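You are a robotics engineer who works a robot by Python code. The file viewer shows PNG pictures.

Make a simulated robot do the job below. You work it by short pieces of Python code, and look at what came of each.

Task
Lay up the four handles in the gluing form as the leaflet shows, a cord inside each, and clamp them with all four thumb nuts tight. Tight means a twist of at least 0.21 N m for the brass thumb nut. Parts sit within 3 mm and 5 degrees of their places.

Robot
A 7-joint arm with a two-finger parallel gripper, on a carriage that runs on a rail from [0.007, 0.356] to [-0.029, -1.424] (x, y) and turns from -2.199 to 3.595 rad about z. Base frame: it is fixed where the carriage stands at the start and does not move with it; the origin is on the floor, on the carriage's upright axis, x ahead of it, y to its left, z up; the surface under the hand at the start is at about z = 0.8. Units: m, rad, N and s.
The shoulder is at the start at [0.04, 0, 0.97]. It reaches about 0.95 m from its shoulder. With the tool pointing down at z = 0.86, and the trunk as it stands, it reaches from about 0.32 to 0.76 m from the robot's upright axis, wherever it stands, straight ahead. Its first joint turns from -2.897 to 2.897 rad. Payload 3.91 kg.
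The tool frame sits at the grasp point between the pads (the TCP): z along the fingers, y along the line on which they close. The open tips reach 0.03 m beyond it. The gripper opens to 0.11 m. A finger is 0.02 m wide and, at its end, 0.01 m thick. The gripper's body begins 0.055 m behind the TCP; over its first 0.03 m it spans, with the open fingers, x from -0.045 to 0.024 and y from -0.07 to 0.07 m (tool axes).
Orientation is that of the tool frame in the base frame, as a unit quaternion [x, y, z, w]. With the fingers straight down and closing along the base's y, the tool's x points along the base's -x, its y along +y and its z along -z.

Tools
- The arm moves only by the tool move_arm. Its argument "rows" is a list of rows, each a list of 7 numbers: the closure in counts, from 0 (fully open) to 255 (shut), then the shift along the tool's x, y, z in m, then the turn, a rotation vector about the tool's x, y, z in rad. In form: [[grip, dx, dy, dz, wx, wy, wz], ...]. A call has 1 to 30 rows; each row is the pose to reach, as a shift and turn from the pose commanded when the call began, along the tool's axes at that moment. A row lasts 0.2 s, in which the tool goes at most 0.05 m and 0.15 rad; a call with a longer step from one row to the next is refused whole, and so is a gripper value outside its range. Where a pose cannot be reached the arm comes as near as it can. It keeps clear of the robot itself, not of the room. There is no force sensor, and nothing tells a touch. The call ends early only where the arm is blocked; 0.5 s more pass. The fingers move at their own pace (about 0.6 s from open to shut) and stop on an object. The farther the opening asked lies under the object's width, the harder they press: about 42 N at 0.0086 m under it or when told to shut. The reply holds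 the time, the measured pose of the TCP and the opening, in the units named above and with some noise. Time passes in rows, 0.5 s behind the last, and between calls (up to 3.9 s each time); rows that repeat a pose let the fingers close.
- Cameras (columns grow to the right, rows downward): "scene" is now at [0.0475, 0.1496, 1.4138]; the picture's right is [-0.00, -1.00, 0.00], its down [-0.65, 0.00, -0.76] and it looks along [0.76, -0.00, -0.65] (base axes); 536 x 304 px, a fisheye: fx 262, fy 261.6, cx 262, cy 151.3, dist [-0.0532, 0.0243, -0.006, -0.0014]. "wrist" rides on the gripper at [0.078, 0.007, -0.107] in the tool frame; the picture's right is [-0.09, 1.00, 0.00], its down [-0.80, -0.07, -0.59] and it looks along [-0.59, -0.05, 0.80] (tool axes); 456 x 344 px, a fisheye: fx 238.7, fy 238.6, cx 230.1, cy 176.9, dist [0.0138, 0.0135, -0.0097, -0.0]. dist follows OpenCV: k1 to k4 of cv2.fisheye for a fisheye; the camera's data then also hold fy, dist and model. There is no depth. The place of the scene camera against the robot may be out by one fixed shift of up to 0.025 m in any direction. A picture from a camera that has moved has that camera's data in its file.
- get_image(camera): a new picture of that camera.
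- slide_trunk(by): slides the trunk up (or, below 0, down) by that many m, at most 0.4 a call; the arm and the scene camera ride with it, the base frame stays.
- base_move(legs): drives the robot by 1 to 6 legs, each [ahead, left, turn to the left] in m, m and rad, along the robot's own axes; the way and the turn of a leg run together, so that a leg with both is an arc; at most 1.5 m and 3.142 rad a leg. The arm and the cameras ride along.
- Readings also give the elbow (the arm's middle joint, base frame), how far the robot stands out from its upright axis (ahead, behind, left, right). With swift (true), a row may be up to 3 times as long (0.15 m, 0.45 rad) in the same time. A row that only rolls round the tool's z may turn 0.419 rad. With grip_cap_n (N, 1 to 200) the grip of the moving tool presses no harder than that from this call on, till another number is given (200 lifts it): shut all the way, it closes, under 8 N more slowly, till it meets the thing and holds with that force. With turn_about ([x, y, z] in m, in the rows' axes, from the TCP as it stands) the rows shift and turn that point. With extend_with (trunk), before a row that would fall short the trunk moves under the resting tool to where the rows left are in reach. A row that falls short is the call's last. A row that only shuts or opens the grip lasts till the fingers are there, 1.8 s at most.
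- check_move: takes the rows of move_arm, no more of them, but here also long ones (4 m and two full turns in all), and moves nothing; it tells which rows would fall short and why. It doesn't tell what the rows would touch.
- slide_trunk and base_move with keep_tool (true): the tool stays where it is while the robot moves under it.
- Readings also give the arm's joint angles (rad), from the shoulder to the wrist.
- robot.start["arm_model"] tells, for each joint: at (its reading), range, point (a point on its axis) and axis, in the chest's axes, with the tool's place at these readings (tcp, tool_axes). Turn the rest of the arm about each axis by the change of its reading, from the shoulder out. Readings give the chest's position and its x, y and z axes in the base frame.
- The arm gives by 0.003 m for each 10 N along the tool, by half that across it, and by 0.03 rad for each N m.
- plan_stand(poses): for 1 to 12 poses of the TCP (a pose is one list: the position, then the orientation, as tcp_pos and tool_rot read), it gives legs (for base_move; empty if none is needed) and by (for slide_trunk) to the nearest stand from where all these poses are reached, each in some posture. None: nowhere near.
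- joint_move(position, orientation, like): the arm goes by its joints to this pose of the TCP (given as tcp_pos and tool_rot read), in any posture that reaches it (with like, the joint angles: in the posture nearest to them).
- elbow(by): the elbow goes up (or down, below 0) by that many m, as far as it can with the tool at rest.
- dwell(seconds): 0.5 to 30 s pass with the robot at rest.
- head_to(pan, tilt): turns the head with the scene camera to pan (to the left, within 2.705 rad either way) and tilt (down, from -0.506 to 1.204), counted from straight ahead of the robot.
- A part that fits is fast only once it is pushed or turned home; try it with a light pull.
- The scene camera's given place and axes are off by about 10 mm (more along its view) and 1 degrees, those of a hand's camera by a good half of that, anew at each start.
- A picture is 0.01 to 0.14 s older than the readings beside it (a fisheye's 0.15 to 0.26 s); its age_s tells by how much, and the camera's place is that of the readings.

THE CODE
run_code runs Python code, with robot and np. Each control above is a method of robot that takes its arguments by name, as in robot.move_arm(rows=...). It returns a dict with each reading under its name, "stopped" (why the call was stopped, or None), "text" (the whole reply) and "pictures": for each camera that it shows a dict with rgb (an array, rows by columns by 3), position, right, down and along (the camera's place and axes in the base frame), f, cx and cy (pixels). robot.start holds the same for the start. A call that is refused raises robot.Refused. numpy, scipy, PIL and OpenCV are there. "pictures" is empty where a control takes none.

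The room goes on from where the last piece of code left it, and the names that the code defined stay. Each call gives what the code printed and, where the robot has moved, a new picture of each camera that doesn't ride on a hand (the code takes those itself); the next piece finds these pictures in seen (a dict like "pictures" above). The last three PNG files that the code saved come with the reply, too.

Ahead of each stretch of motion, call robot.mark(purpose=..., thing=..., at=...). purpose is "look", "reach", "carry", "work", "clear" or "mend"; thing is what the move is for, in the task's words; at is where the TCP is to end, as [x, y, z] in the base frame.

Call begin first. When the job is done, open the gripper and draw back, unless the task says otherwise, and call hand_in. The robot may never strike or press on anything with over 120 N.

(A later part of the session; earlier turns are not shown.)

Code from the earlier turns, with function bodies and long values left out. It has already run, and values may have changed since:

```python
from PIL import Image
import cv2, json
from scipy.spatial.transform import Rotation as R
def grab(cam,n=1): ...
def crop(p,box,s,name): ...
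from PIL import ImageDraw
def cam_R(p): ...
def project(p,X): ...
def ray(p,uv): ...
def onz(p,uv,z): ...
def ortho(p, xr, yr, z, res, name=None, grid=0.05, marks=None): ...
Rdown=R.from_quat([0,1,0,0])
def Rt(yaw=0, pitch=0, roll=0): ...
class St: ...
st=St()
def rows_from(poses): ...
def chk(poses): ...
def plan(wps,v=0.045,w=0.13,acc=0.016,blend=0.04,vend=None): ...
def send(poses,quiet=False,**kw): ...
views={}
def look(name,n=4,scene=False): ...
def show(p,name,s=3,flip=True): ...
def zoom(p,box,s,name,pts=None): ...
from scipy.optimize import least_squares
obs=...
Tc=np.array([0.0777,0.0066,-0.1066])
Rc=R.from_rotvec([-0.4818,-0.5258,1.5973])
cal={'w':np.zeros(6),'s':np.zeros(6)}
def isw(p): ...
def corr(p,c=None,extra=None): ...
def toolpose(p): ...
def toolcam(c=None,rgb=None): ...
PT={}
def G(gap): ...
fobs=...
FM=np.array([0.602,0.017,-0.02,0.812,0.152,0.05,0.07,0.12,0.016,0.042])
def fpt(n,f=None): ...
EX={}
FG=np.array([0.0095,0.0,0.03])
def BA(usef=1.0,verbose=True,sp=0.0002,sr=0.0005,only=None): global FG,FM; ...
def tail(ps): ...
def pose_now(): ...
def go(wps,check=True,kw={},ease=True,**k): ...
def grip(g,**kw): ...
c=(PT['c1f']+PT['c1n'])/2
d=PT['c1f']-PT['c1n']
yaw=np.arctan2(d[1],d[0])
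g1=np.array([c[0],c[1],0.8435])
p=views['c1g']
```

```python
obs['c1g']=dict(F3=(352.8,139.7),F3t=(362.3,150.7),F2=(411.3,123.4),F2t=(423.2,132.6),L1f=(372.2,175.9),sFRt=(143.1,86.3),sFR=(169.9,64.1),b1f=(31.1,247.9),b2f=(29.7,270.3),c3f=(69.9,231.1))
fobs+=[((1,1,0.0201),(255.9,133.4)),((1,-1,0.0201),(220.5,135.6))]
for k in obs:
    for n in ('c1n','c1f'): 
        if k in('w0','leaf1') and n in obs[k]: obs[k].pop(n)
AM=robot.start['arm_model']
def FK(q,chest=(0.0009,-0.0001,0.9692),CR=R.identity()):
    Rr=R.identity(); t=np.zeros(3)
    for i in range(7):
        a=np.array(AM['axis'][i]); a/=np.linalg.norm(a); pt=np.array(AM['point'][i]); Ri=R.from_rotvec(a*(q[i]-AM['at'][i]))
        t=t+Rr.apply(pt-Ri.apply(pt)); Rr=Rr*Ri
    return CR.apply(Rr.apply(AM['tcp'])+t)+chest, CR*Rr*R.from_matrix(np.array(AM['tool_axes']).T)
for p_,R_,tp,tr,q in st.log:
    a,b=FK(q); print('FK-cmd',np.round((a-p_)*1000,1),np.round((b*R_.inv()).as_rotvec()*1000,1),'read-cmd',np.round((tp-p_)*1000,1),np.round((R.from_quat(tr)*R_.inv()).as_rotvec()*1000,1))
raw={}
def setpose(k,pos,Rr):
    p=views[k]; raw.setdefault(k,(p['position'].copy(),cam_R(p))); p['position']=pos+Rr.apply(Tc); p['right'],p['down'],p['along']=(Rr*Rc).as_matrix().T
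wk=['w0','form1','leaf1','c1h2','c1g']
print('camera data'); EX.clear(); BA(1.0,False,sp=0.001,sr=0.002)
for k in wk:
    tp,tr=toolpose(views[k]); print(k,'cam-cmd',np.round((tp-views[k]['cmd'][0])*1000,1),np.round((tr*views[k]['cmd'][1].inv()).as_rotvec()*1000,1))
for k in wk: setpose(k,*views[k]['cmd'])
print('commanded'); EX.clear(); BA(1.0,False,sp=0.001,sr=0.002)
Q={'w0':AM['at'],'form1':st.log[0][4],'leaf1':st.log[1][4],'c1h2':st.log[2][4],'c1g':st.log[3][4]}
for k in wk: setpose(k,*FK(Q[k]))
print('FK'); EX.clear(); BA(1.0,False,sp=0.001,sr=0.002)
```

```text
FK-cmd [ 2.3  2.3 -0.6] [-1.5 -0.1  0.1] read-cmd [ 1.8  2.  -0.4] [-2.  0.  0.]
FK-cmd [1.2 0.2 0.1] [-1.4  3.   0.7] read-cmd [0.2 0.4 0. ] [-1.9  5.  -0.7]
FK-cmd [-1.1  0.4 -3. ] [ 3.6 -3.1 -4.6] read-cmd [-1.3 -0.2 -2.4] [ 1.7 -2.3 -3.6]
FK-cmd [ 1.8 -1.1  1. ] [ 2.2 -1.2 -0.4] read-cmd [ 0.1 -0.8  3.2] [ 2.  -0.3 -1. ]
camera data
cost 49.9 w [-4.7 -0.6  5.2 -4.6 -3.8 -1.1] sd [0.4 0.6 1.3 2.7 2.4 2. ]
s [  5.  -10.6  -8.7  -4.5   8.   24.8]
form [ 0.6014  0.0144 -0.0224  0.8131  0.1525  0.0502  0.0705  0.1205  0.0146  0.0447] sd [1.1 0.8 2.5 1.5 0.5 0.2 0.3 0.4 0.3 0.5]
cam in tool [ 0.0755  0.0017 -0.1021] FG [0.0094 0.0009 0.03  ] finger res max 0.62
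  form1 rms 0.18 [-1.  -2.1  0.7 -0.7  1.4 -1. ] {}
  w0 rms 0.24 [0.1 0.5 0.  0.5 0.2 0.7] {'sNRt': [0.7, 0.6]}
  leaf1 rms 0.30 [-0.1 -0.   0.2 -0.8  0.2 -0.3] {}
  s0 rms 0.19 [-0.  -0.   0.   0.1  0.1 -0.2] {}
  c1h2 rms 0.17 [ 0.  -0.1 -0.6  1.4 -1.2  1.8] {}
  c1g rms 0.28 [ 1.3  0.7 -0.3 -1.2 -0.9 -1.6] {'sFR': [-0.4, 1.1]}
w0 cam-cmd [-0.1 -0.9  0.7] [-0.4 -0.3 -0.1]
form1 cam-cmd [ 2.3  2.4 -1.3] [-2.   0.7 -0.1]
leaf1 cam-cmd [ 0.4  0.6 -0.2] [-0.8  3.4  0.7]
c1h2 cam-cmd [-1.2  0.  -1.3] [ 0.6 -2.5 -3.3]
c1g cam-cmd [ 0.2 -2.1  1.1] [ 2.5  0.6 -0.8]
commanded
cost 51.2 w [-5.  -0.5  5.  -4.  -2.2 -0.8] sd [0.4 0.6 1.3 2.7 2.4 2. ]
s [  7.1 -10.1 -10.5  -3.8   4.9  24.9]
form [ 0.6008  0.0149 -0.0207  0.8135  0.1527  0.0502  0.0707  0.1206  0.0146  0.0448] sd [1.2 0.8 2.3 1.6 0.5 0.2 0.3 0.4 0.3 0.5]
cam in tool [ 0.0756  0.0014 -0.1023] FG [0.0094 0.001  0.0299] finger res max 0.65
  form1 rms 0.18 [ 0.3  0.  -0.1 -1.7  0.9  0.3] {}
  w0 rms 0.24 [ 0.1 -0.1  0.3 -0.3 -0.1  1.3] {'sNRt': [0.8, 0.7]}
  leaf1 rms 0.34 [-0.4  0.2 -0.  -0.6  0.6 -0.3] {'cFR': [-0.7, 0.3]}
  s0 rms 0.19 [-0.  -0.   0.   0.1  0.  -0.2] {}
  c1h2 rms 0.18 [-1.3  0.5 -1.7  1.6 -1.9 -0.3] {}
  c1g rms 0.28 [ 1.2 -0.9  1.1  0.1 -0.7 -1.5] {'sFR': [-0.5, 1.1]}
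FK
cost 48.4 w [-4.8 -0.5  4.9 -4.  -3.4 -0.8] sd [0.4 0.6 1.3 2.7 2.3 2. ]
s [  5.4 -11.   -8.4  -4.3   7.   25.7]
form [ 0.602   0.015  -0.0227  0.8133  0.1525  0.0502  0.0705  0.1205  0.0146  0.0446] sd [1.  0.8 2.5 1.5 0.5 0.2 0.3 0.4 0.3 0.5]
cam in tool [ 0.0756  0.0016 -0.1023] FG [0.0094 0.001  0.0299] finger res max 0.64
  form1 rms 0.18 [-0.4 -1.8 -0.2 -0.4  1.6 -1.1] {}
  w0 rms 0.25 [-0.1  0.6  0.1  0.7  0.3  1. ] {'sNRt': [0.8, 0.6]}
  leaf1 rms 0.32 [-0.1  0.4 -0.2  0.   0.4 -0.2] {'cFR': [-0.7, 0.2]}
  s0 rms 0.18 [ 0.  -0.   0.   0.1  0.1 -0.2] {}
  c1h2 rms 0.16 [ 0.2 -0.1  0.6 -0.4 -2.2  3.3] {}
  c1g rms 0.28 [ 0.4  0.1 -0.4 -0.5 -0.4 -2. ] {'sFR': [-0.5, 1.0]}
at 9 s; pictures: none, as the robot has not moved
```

```python
def best_pose(r=None):
    r=st.last if r is None else r
    a,A=pose_now()
    ax=np.array(r['chest axes']).T; hd=np.arctan2(ax[1,0],ax[0,0])
    b,B=FK(r['joint angles'],np.array(r['chest position']),R.from_rotvec([0,0,hd]))
    c_,C=np.array(r['tcp_pos']),R.from_quat(r['tool_rot'])
    return 0.3*a+0.4*b+0.3*c_, R.concatenate([A,B,C]).mean([0.4,0.3,0.3])
def look(name,n=4,scene=False):
    p=grab('wrist',n); p['cmd']=(st.p.copy(),st.R); p['gap']=st.last['finger_gap']; views[name]=p
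    bp,bR=best_pose(); setpose(name,bp,bR)
    if scene: views[name+'_s']=grab('scene',n)
    return p
def go(wps,check=True,kw={},ease=True,**k):
    ps=plan(wps,**k)
    if ease: ps=tail(ps)
    if check:
        t=chk(ps[:30] if len(ps)<=30 else [ps[i] for i in np.linspace(0,len(ps)-1,30).astype(int)])
        if 'every row is in reach' not in t: print(t); raise RuntimeError('reach')
    r=send(ps,quiet=True,**kw); tp,tr=best_pose(); print('t=%.1f n=%d'%(r['clock'],len(ps)),'cmd',np.round(st.p,4),'err mm',np.round((tp-st.p)*1000,1),'mrad',np.round((tr*st.R.inv()).as_rotvec()*1000,1),'gap',r['finger_gap'])
    return r
def V(k): return corr(views[k],extra=EX.get(k))
def tri(items):
    A=np.zeros((3,3)); b=np.zeros(3)
    for k,uv in items:
        q=V(k); d=ray(q,uv); M=np.eye(3)-np.outer(d,d); A+=M; b+=M@q['position']
    return np.linalg.solve(A,b)
print('rail top',tri([('c1g',(115.5,147.1)),('c1h2',(158.1,136.3))]),'foot',tri([('c1g',(121.9,138.9)),('c1h2',(161.1,132.9))]))
robot.mark(purpose='reach',thing='cord lying across the form',at=list(st.p))
grip(255,grip_cap_n=15)
p=look('c1held0'); 
robot.mark(purpose='carry',thing='cord, off the form to the cord rack',at=[0.635,-0.231,0.845])
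go([(st.p+[0,0,0.075],st.R,255),([0.635,-0.231,0.918],Rt(0.0),255),([0.635,-0.231,0.865],Rt(0.0),255)],blend=[0.02,0.03],v=0.035)
p=look('c1over',scene=True); show(p,'a.png'); show(views['c1held0'],'b.png',2)
```

```text
rail top [ 0.70139156 -0.16714208  0.81347412] foot [ 0.70216864 -0.1671767   0.80191995]
t=10.6 n=1 tcp [0.7315, -0.0882, 0.8454] err mm [0.2 0.1 1.9] rot mrad [-0.3 -2.  -1. ] gap 0.0065 stop None
t=13.6 n=13 cmd [ 0.635 -0.231  0.865] err mm [1.7 0.6 1.3] mrad [-1.   3.5 -3.4] gap 0.0069
at 14 s; pictures: scene, a.png, b.png
```

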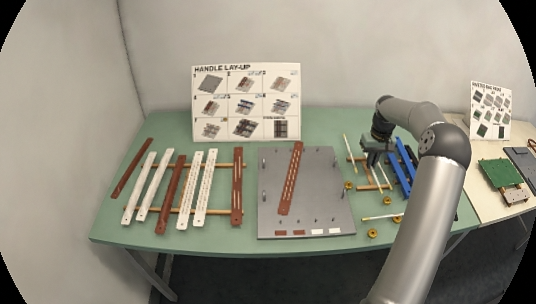

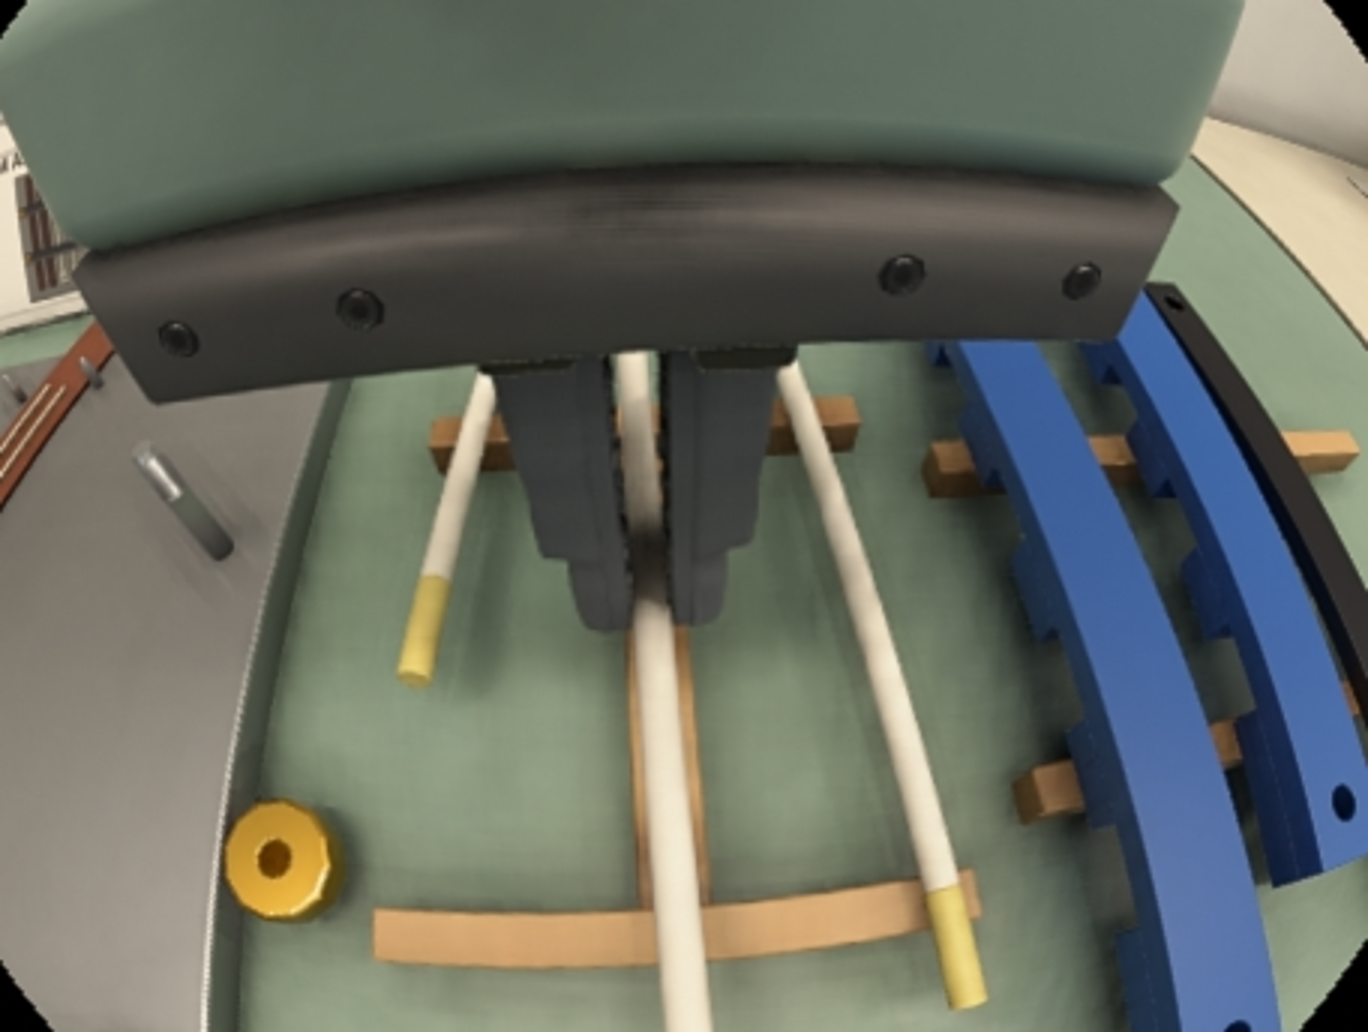

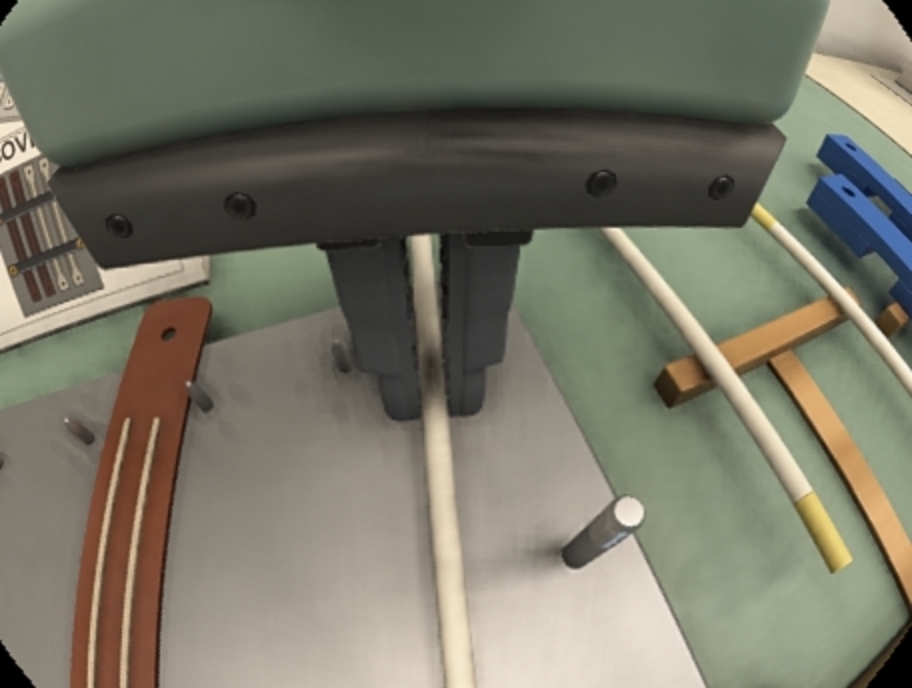

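```python
go([([0.634,-0.231,0.8438],Rt(0.0),255,0.01)],ease=False)
robot.mark(purpose='clear',thing='cord on the rack',at=[0.634,-0.231,0.92])
grip(G(0.022))
p=look('c1rel')
robot.mark(purpose='reach',thing='brown lower strip on the form',at=[0.643,0.04,0.843])
go([(st.p+[0,0,0.07],st.R,G(0.022)),([0.546,0.05,1.02],Rt(-0.2),G(0.085))],blend=0.04)
p=look('L1h',6,scene=True); show(p,'a.png'); show(views['c1rel'],'c.png',2)
ortho(V('L1h'),(0.43,0.82),(-0.3,0.25),0.8135,0.0004,'b.png',marks=list(PT.values()))
```

```text
t=14.7 n=3 cmd [ 0.634  -0.231   0.8438] err mm [0.5 1.6 0.9] mrad [-0.7  5.1 -3.6] gap 0.0069
t=15.2 n=1 tcp [0.6333, -0.2297, 0.8449] err mm [-0.7  1.3  1.1] rot mrad [-2. -4. -4.] gap 0.0218 stop None
t=18.3 n=13 cmd [0.546 0.05  1.02 ] err mm [-0.4 -0.1 -0.4] mrad [ 4.3 -4.4 -0.5] gap 0.0847
at 18 s; pictures: scene, a.png, c.png, b.png
```

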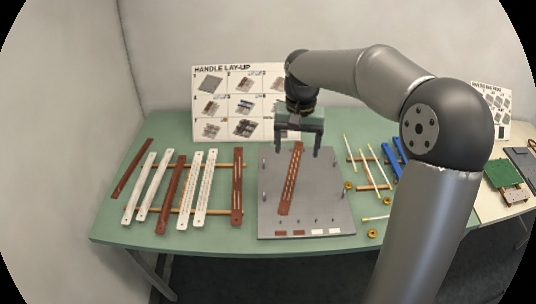

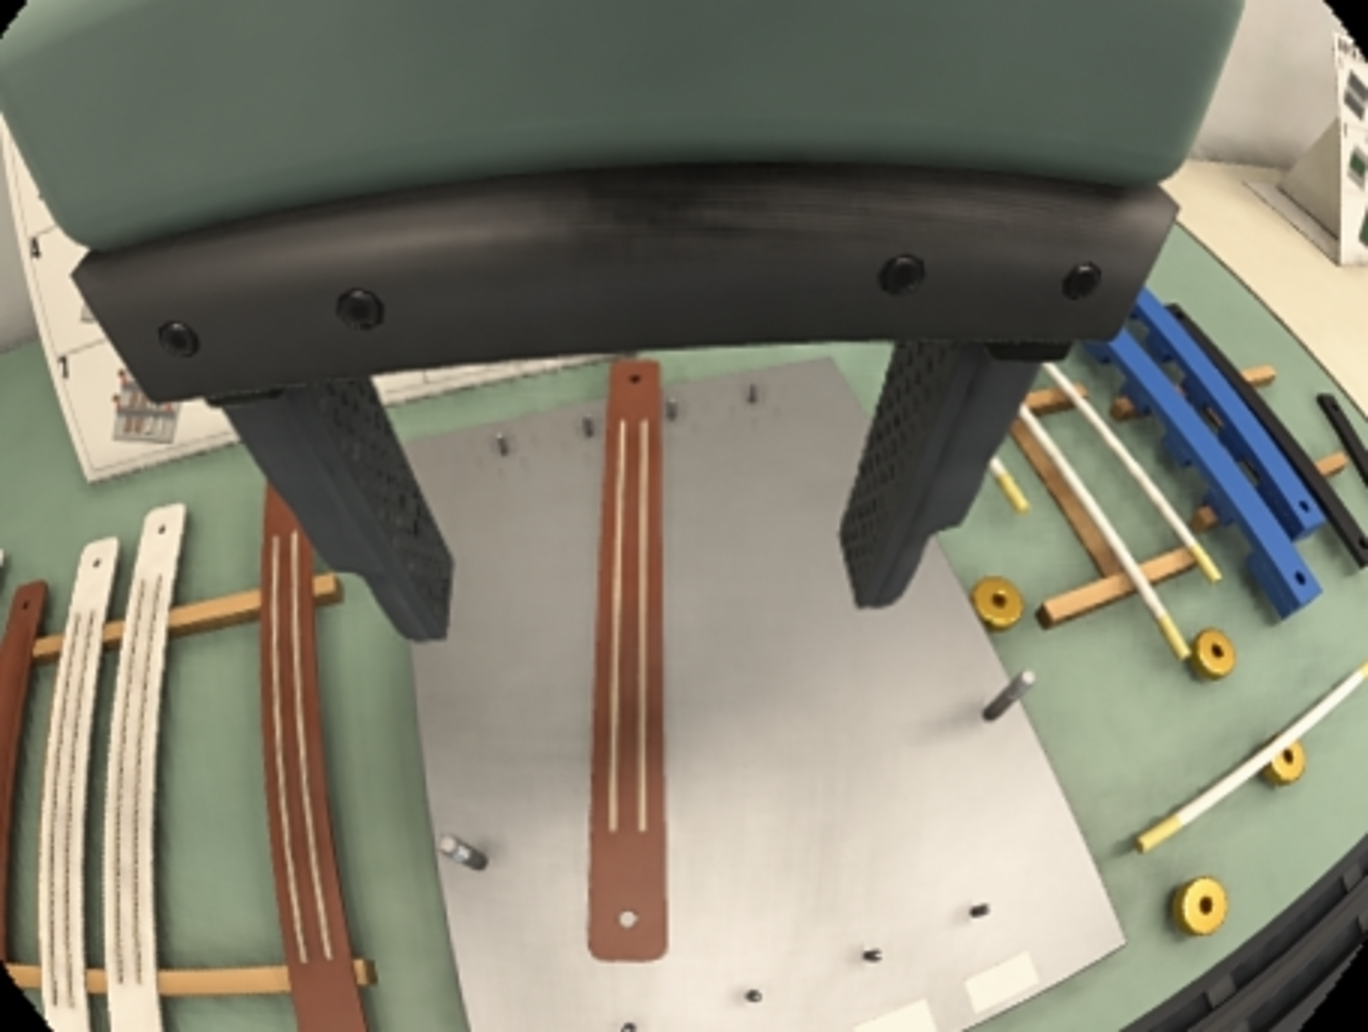

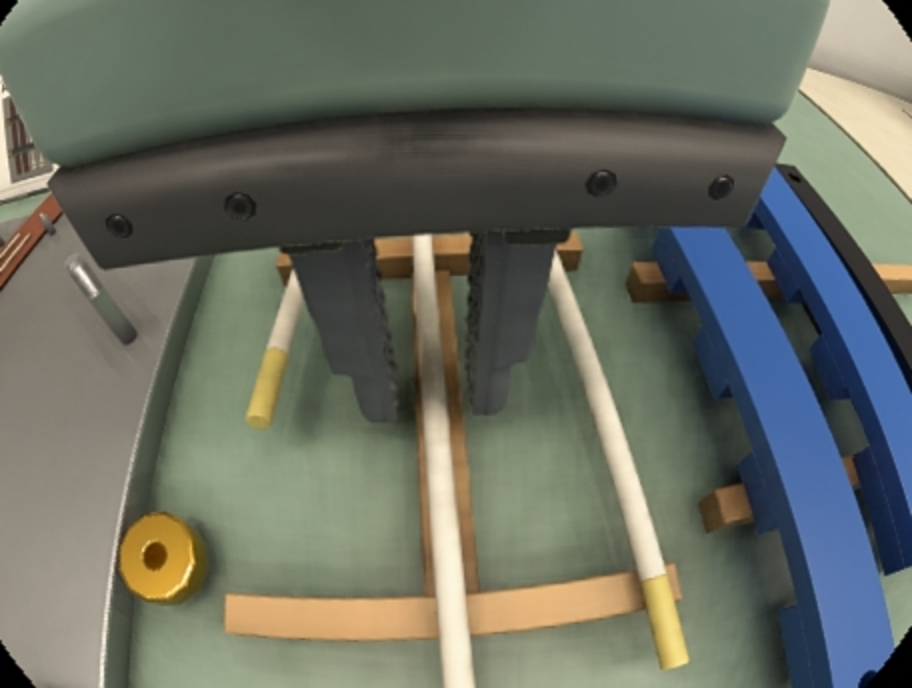

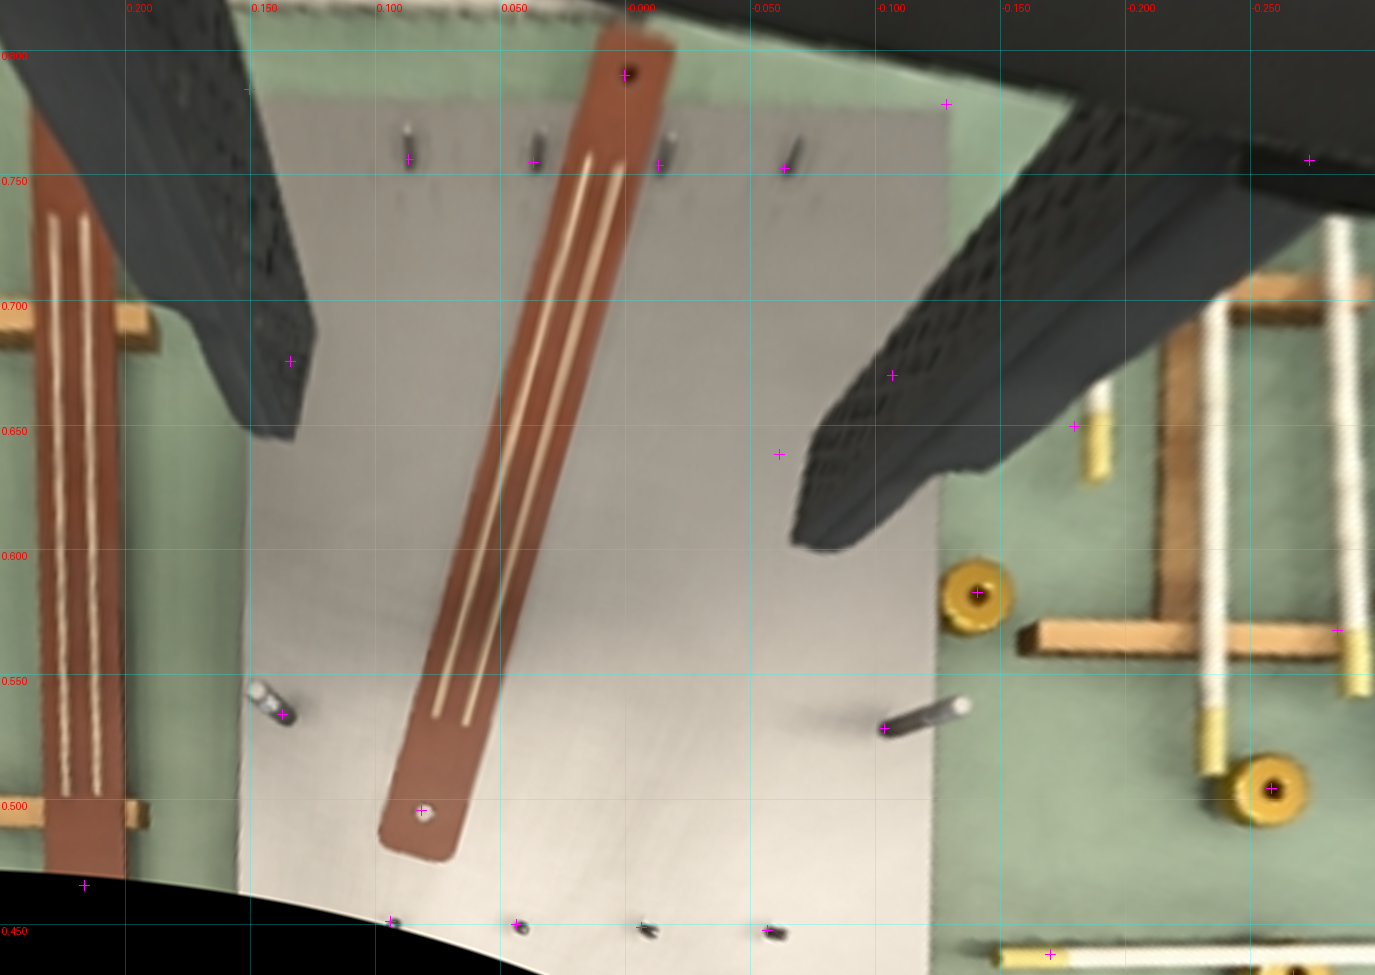

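```python
def P3(n):
    f=fpt(n); return f if f is not None else PT[n]
def sheet(k,names,name,h=10,s=11,cols=6):
    p=V(k); tiles=[]
    for n in names:
        if isinstance(n,tuple): n,X=n
        else: X=P3(n)
        u=project(p,X); H,W=p['rgb'].shape[:2]
        if not(0<=u[0]<W and 0<=u[1]<H): continue
        x0,y0=int(round(u[0]))-h,int(round(u[1]))-h
        a=np.array(Image.fromarray(p['rgb']).crop((x0,y0,x0+2*h+1,y0+2*h+1))).astype(float)
        lo,hi=np.percentile(a,0.2),np.percentile(a,99.8); a=np.clip((a-lo)/max(hi-lo,40)*235+10,0,255).astype(np.uint8)
        im=Image.fromarray(a).resize(((2*h+1)*s,)*2,Image.BICUBIC); d=ImageDraw.Draw(im,'RGBA')
        for x in range(x0,x0+2*h+1):
            if x%5==0: U=(x-x0+.5)*s; d.line([(U,0),(U,im.height)],fill=(0,255,255,70)); d.text((U+1,im.height-11),str(x),fill=(255,0,0,255))
        for y in range(y0,y0+2*h+1):
            if y%5==0: U=(y-y0+.5)*s; d.line([(0,U),(im.width,U)],fill=(0,255,255,70)); d.text((1,U),str(y),fill=(255,0,0,255))
        U,Vv=(u[0]-x0+.5)*s,(u[1]-y0+.5)*s; d.ellipse([U-2,Vv-2,U+2,Vv+2],fill=(255,0,255,255))
        d.rectangle([0,0,130,11],fill=(0,0,0,200)); d.text((2,0),'%s %.1f,%.1f'%(n,u[0],u[1]),fill=(255,255,0,255)); tiles.append(im)
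    w=(2*h+1)*s+4; I=Image.new('RGB',(w*min(cols,len(tiles)),w*((len(tiles)+cols-1)//cols)))
    for i,t in enumerate(tiles): I.paste(t,(w*(i%cols),w*(i//cols)))
    I.save(name)
def blob(k,uv,r=4.0,it=4):
    """centre of a small spot that differs from the ring round it"""
    p=views[k]; a=p['rgb'].astype(float); u=np.array(uv,float)
    yy,xx=np.mgrid[:a.shape[0],:a.shape[1]]
    for _ in range(it):
        d=np.hypot(xx-u[0],yy-u[1]); bg=np.median(a[(d>r)&(d<r+1.3)],0); m=d<=r
        w=np.linalg.norm(a[m]-bg,axis=1); w=np.clip(w-0.25*w.max(),0,None); u=np.array([(w*xx[m]).sum(),(w*yy[m]).sum()])/w.sum()
    return u
sheet('L1h',['L1n','L1f','N1','N2','N3','N4','F1','F2','F3','F4','sNL','sNLt','sNR','sNRt','cFR','nutA','nutB','nutD','b1n','b2n','L4f','U1f'],'a.png')
for n in ('L1n','L1f','nutA','nutB','nutD','b1n','b2n','L4f','U1f'): print(n,blob('L1h',project(V('L1h'),PT[n]),3.6).round(2))
print(blob('L1h',(401.3,167.2),3),blob('form1',(295.2,50.8),4),blob('form1',(245.4,217.8),3),blob('form1',(385.5,35.7),4),blob('form1',(438,43),3.5))
```

```text
L1n [246.22  37.18]
L1f [243.77 217.17]
nutA [122.49 143.46]
nutB [ 49.76 126.45]
nutD [53.47 41.7 ]
b1n [ 22.04 150.67]
b2n [ 20.87 174.72]
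L4f [423.23 155.67]
U1f [446.93 141.7 ]
[401.44578233 166.8445763 ] [295.29666577  50.79862411] [245.53214003 217.88337956] [385.59582063  35.76214459] [437.93707579  43.12131213]
at 18 s; pictures: a.png
```

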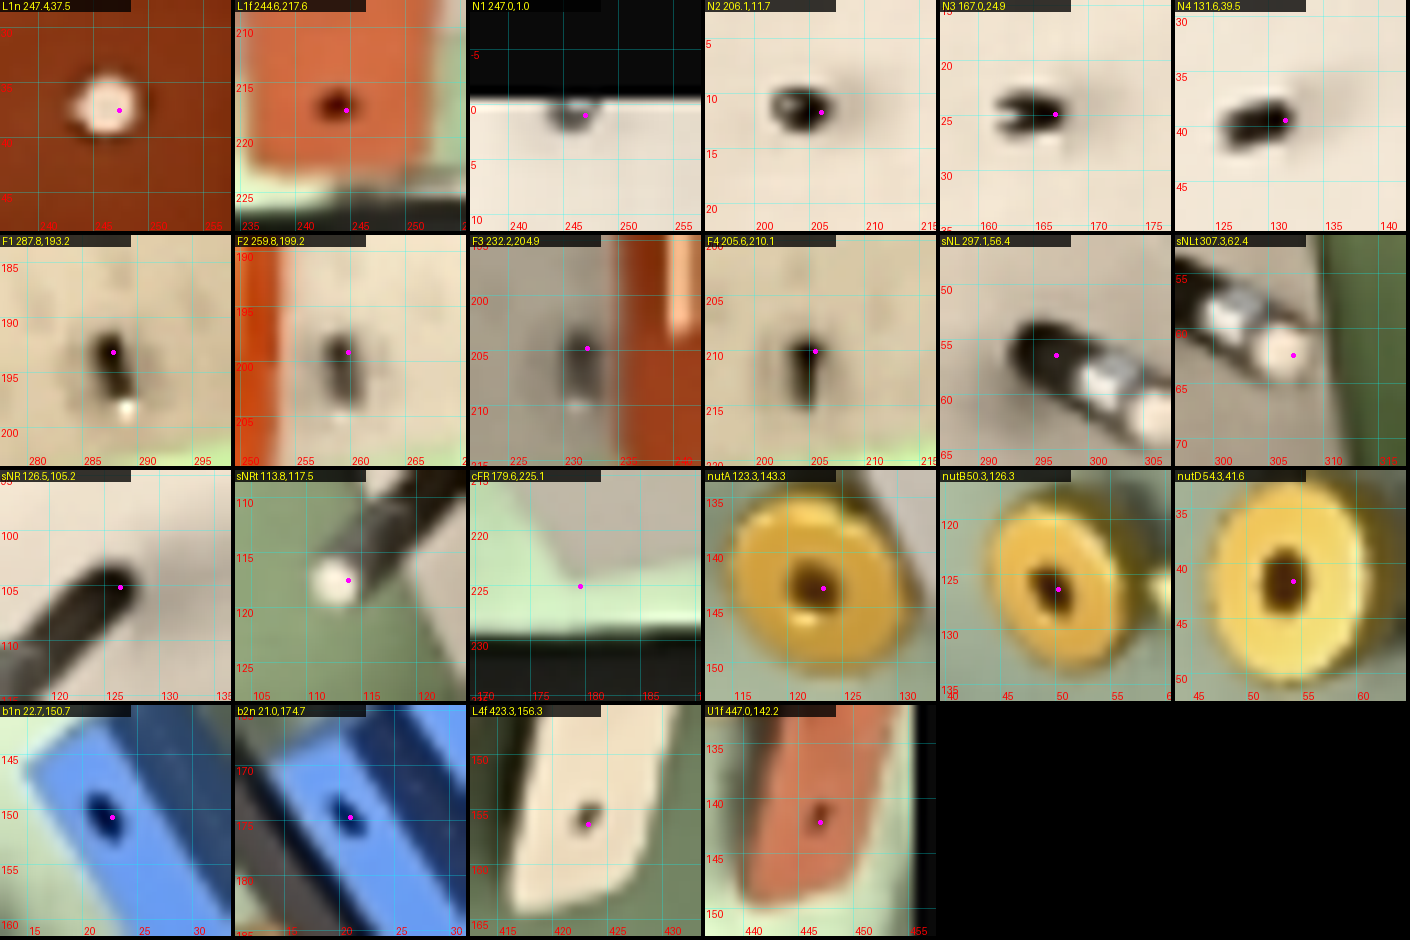

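```python
obs['L1h']=dict(L1n=(246.2,37.2),L1f=(243.8,217.2),nutA=(122.5,143.5),nutB=(49.8,126.45),nutD=(53.5,41.7),b1n=(22.0,150.7),b2n=(20.9,174.7),L4f=(423.2,155.7),U1f=(446.9,141.7),L3f=(401.45,166.85),
 N2=(205.0,11.5),N3=(166.0,24.7),N4=(130.6,39.3),F1=(287.3,192.7),F1t=(289.0,198.2),F2=(258.9,198.8),F3=(231.3,204.6),F3t=(231.2,210.1),F4=(204.7,210.0),sNL=(295.4,56.2),sNLt=(306.1,62.0),sNR=(125.6,105.3),sNRt=(112.6,117.6),cFR=(178.3,224.6))
obs['s0']['L3f']=(212.5,151.1)
obs['form1'].update(L1n=(295.3,50.8),L1f=(245.5,217.9))
# best poses for the earlier views: mean of the three sources; form1 was still settling
for k,i in (('leaf1',1),('c1h2',2),('c1g',3)):
    b,B=FK(Q[k]); M=R.from_matrix(raw[k][1])*Rc.inv(); a=raw[k][0]-M.apply(Tc)
    setpose(k,0.3*a+0.4*b+0.3*np.array(st.log[i][2]),R.concatenate([M,B,R.from_quat(st.log[i][3])]).mean([0.4,0.3,0.3]))
setpose('form1',np.array([0.5312,0.0005,1.0295]),R.from_rotvec([-0.002,0.0005,0])*Rdown)
EX.clear(); BA(1.0,True,sp=0.0005,sr=0.0012,only=['L1n','L1f','L2n','L3n','L3f','L4f'])
print(np.linalg.norm(PT['L1n']-PT['L1f']))
def holes(k,un,uf,z):
    q=V(k); a=onz(q,un,z); b=onz(q,uf,z); d=b-a
    return (a+b)/2,np.arctan2(d[1],d[0]),np.linalg.norm(d)
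for z in (0.815,0.816,0.817): print(z,holes('L1h',obs['L1h']['L1n'],obs['L1h']['L1f'],z),holes('form1',obs['form1']['L1n'],obs['form1']['L1f'],z))
```

```text
cost 59.1 w [-5.1 -0.2  4.4 -3.3 -1.6 -1.4] sd [0.3 0.5 1.  1.8 1.5 1.4]
s [  7.4 -11.7  -9.1  -5.4   5.3  25.1]
form [ 0.6008  0.0145 -0.0208  0.8143  0.1522  0.0501  0.0703  0.1203  0.0145  0.0449] sd [0.7 0.4 1.5 1.1 0.3 0.1 0.2 0.3 0.2 0.4]
cam in tool [ 0.0757  0.0013 -0.1029] FG [0.0095 0.0011 0.0298] finger res max 0.64
  form1 rms 0.18 [ 0.  -0.8 -0.2 -0.2  0.9 -0.5] {}
  w0 rms 0.28 [0.  0.2 0.1 0.2 0.  0.7] {'sNRt': [0.9, 0.7]}
  leaf1 rms 0.33 [-0.2 -0.1  0.  -0.3  0.4 -0.5] {'cFR': [-0.9, 0.2]}
  s0 rms 0.18 [ 0.  -0.   0.   0.   0.  -0.1] {}
  c1h2 rms 0.19 [-0.1 -0.   0.2  0.3 -0.6  2.5] {}
  c1g rms 0.26 [ 0.4  0.1 -0.7 -0.5 -0.3 -0.9] {'sFR': [-0.3, 1.0]}
  L1h rms 0.17 [-0.1  0.4  0.3  0.2 -0.4 -0.2] {}
L1n [0.4946 0.0807 0.8164] [0.8 0.6 1.9]
L1f [ 0.7882 -0.      0.8168] [1.  0.5 1.2]
L2n [0.4644 0.2154 0.8167] [1.  1.1 1.8]
L3n [0.4584 0.3233 0.8172] [1.1 1.5 1.8]
L3f [0.7612 0.3148 0.816 ] [2.8 2.1 2.9]
L4f [0.7485 0.366  0.8164] [2.3 2.2 2.6]
0.3044365918999704
0.815 (array([0.64229366, 0.04009597, 0.815     ]), np.float64(-0.26918674224342704), np.float64(0.3060520717433746)) (array([0.64251441, 0.04051917, 0.815     ]), np.float64(-0.26843268973710427), np.float64(0.30640766729695423))
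0.816 (array([0.64173725, 0.04018085, 0.816     ]), np.float64(-0.26918674224342704), np.float64(0.30505713403146634)) (array([0.64192527, 0.04039547, 0.816     ]), np.float64(-0.26843268973710416), np.float64(0.30544197857445216))
0.817 (array([0.64118083, 0.04026573, 0.817     ]), np.float64(-0.26918674224342704), np.float64(0.3040621963195581)) (array([0.64133614, 0.04027178, 0.817     ]), np.float64(-0.26843268973710405), np.float64(0.3044762898519501))
at 18 s; pictures: none, as the robot has not moved
```

```python
c=(PT['L1n']+PT['L1f'])/2; yaw=-0.269
g1=np.array([c[0]-0.0005,c[1],0.8432])
go([(g1+[0,0,0.05],Rt(yaw),G(0.046)),(g1,Rt(yaw),G(0.046),0.012)],blend=0.03)
p=look('L1g0'); show(p,'a.png')
sheet('L1g0',['L1n','L1f','N1','N2','N3','N4','F1','F2','F3','F4','F1t','F4t','sNL','sNLt','sNR','sNRt','sFL','sFLt','sFR','sFRt','cFR','nutA'],'b.png')
ortho(V('L1g0'),(0.54,0.74),(-0.08,0.16),0.8172,0.0002,'c.png',grid=0.02,marks=[c,best_pose()[0]])
```

```text
t=21.0 n=11 cmd [0.6409 0.0404 0.8432] err mm [ 0.7 -1.2  1. ] mrad [ 0.2  0.9 -1. ] gap 0.0489
at 21 s; pictures: scene, a.png, b.png, c.png
```

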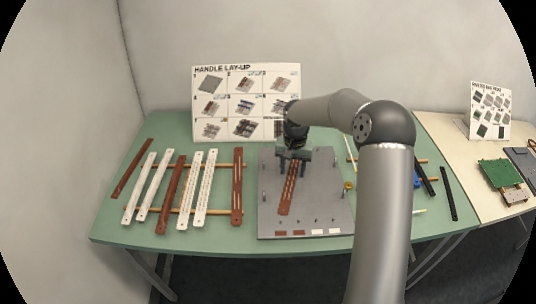

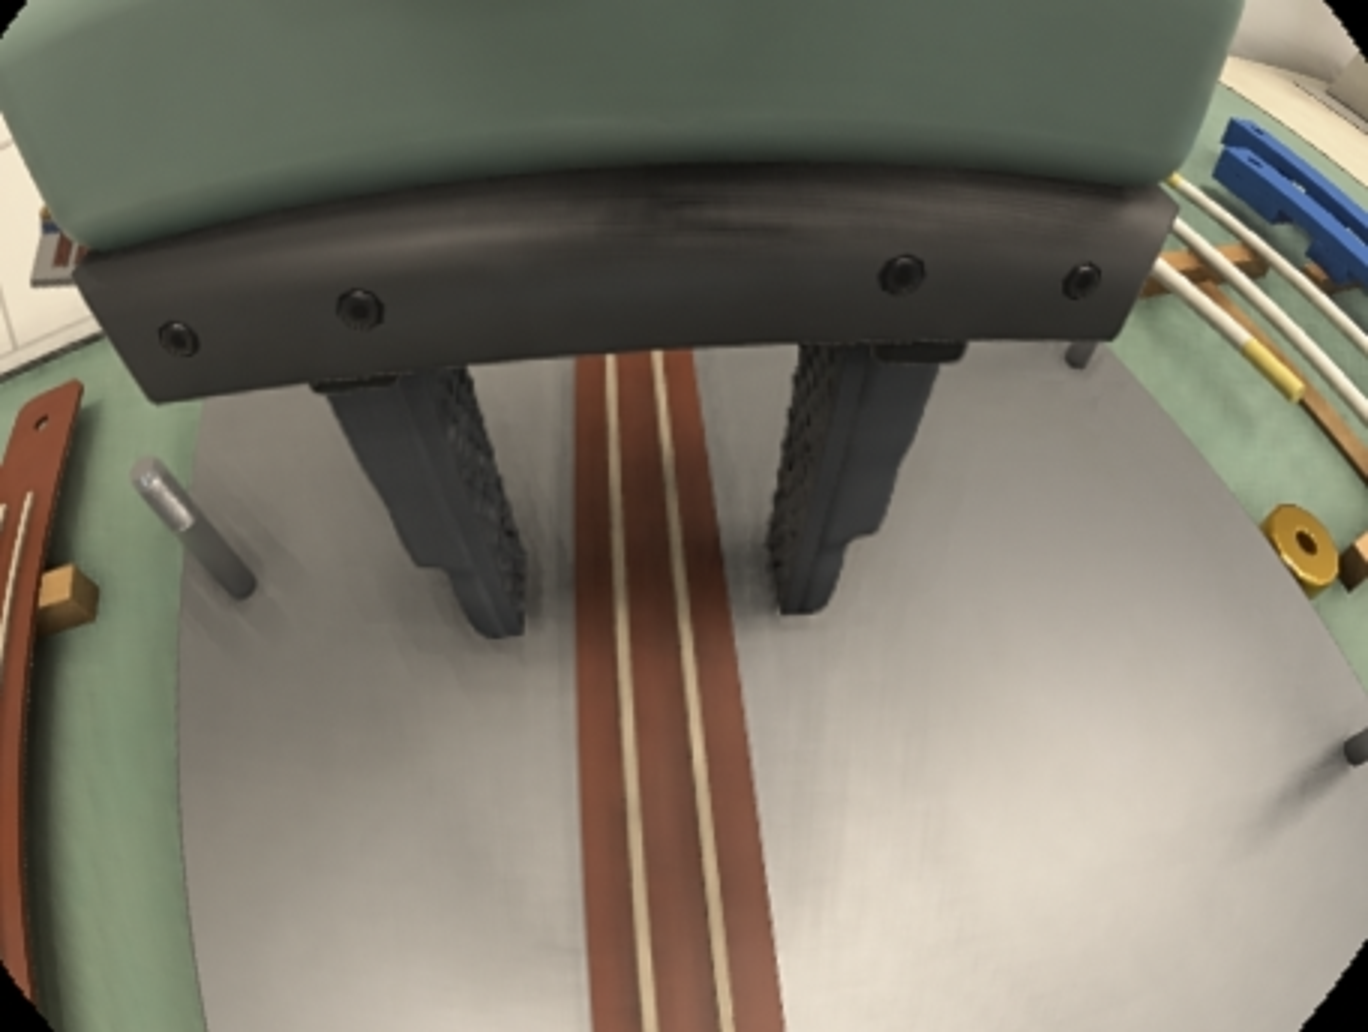

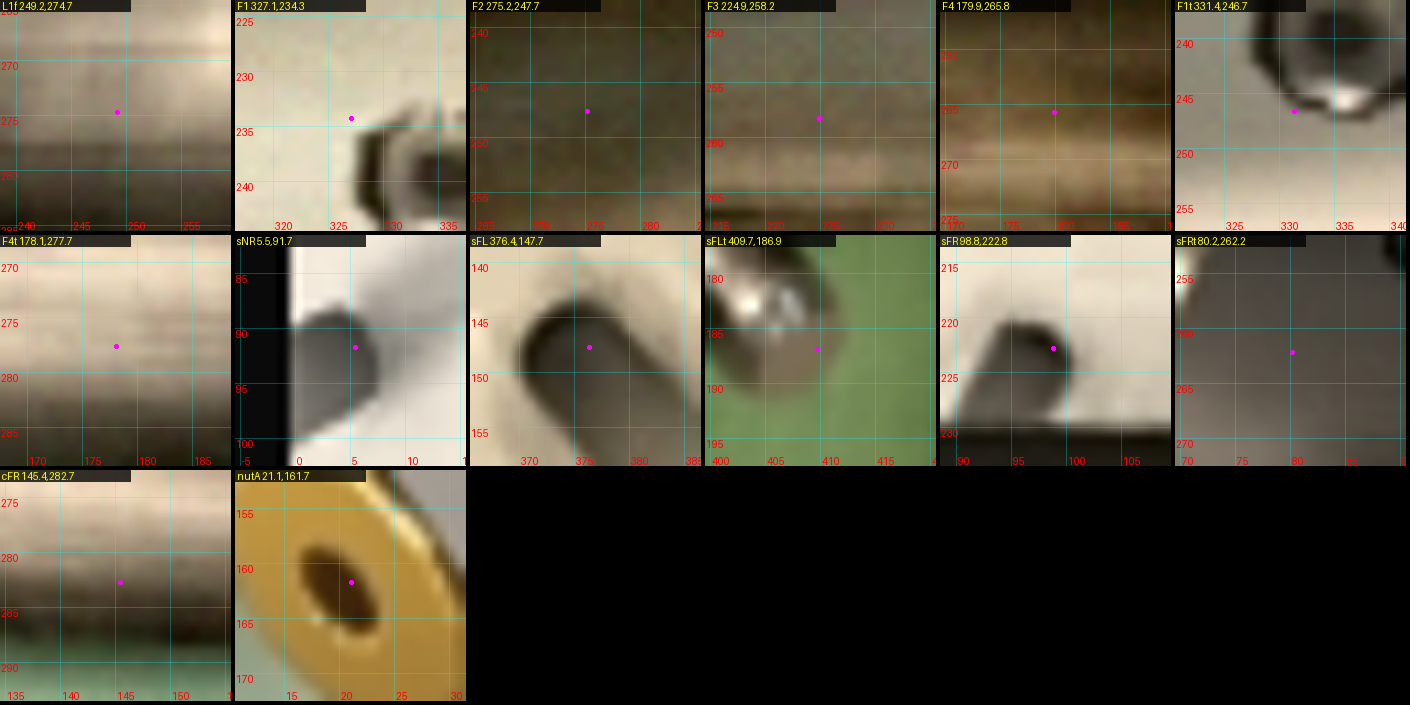

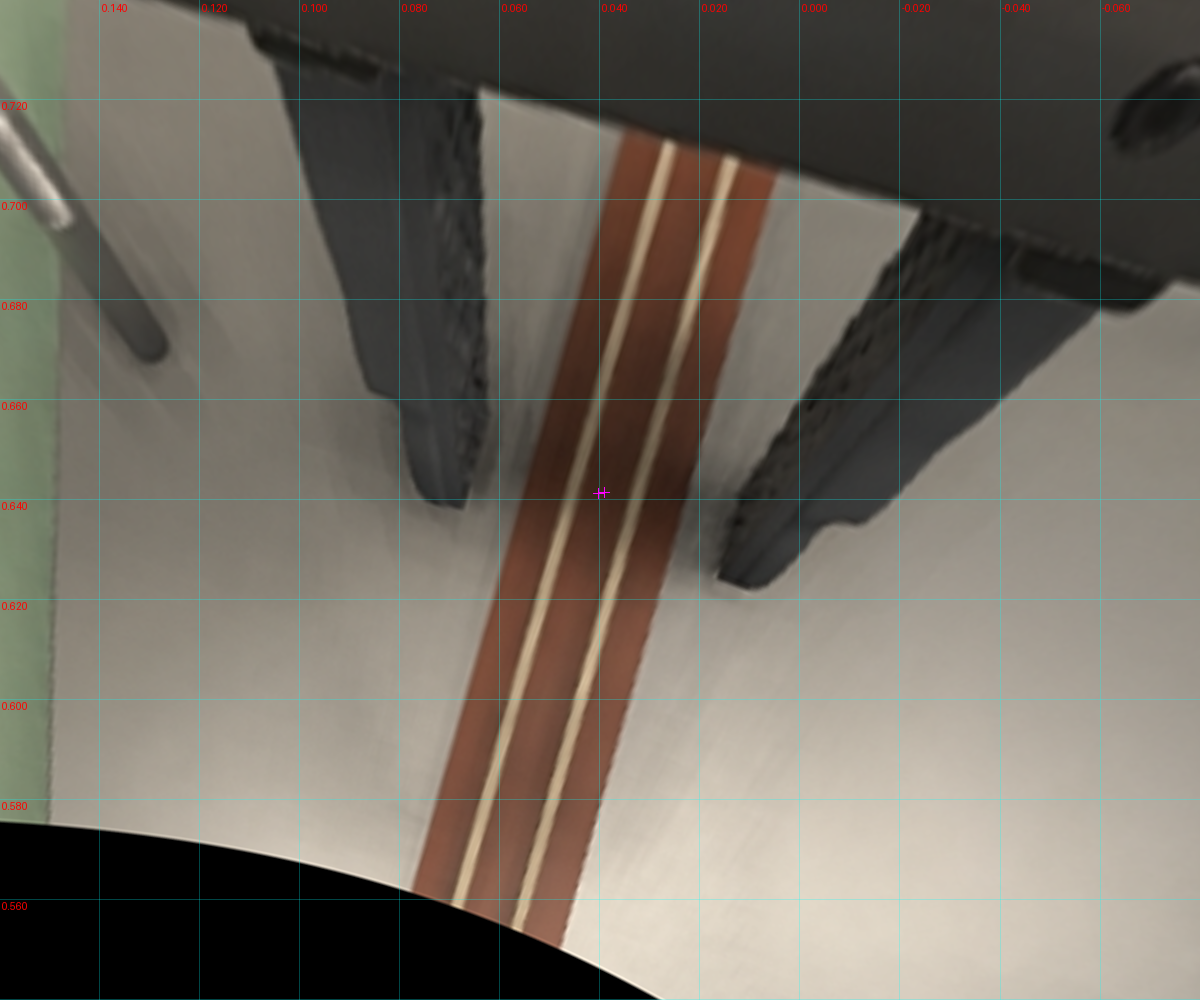

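```python
def locate(k,pts,sp=0.0005,sr=0.0012,sig=0.35):
    """refine one view's pose from known landmarks; returns the TCP pose"""
    X=np.array([P3(n) for n in pts]); U=np.array(list(pts.values()))
    f=lambda e: np.r_[(project(corr(views[k],extra=e),X)-U).ravel()/sig,e[:3]/sp,e[3:]/sr]
    s=least_squares(f,np.zeros(6),loss='soft_l1',x_scale=0.001); EX[k]=s.x
    print(k,'shift',np.round(s.x*1000,1),'res',np.round(s.fun[:-6]*sig,1))
    return tcp_of(k)
def tcp_of(k):
    tp,tr=toolpose(views[k]); e=EX.get(k,np.zeros(6)); tr2=R.from_rotvec(e[3:])*tr
    return views[k]['position']+e[:3]-tr2.apply(Tc),tr2
obs['L1g0']=dict(sNR=(3.9,93.0),sFL=(375.3,148.2),sFLt=(406.7,186.0),sFR=(96.9,223.3),nutA=(20.0,162.5))
print(locate('L1g0',obs['L1g0'])[0])
grip(255,grip_cap_n=20)
p=look('L1g1'); 
def inhand(k,zt,xs=None,half=0.024,name=None):
    """picture in the tool frame at depth zt: rows along -x (far at top), columns along -y"""
    q=toolcam(rgb=views[k]['rgb']); res=0.0002
    xs=np.arange(-0.055,0.086,res); ys=np.arange(half,-half-1e-9,-res)
    X,Y=np.meshgrid(xs,ys,indexing='ij'); uv=project(q,np.stack([X,Y,np.full_like(X,zt)],-1)).astype(np.float32)
    return cv2.remap(q['rgb'],uv[...,0],uv[...,1],cv2.INTER_CUBIC),xs,ys
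def edges(k,zt,w,tol=0.003,xr=((-0.05,-0.03),(0.015,0.084))):
    """fit the two long edges (about w apart) of what is held"""
    im,xs,ys=inhand(k,zt,half=w/2+0.008); a=cv2.GaussianBlur(im.astype(np.float32),(0,0),1.5,sigmaY=8)
    g=np.linalg.norm(np.gradient(a,axis=1),axis=2); out=[]
    for sg in (1,-1):
        m=np.abs(ys-sg*w/2)<tol; pts=[]
        for i in range(0,len(xs),8):
            if not any(lo<=xs[i]<=hi for lo,hi in xr): continue
            gg=g[i,m]; j=gg.argmax(); ww=np.clip(gg-0.6*gg[j],0,None)*(np.abs(np.arange(len(gg))-j)<6); pts.append((xs[i],(ww*ys[m]).sum()/ww.sum()))
        pts=np.array(pts); s=least_squares(lambda c:(c[0]+c[1]*pts[:,0]-pts[:,1])/0.0001,[sg*w/2,0],loss='cauchy',x_scale=[0.001,0.01]); out.append(np.r_[s.x,np.median(np.abs(s.fun))*1e-4])
    out=np.array(out); print(k,'edges y0 mm',np.round(out[:,0]*1000,2),'slope mrad',np.round(out[:,1]*1000,1),'mad',np.round(out[:,2]*1000,2),'width %.2f'%((out[0,0]-out[1,0])*1000))
    return out[:,0].mean(),out[:,1].mean()
edges('L1g0',0.0272,0.030); edges('L1g1',0.0272,0.030)
print(tcp_of('L1g1')[0])
sheet('L1g1',['sNR','sFL','sFLt','sFR','nutA'],'b.png'); show(p,'a.png',2)
```

```text
L1g0 shift [ 0.2  1.6 -0.   1.8 -0.3 -0.2] res [ 0.2 -0.2 -1.2 -0.2  0.6  1.3  0.4 -0.  -0.1 -0. ]
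[0.64182027 0.04091835 0.84416361]
t=22.4 n=1 tcp [0.6423, 0.04, 0.8447] err mm [ 1.4 -0.4  1.5] rot mrad [ 0.   0.  -1.8] gap 0.031 stop None
L1g0 edges y0 mm [ 15.81 -16.02] slope mrad [3.8 2.5] mad [0.03 0.02] width 31.83
L1g1 edges y0 mm [ 16.26 -15.86] slope mrad [0.7 2. ] mad [0.01 0.01] width 32.12
[0.64180742 0.03983115 0.84419793]
at 22 s; pictures: scene, b.png, a.png
```

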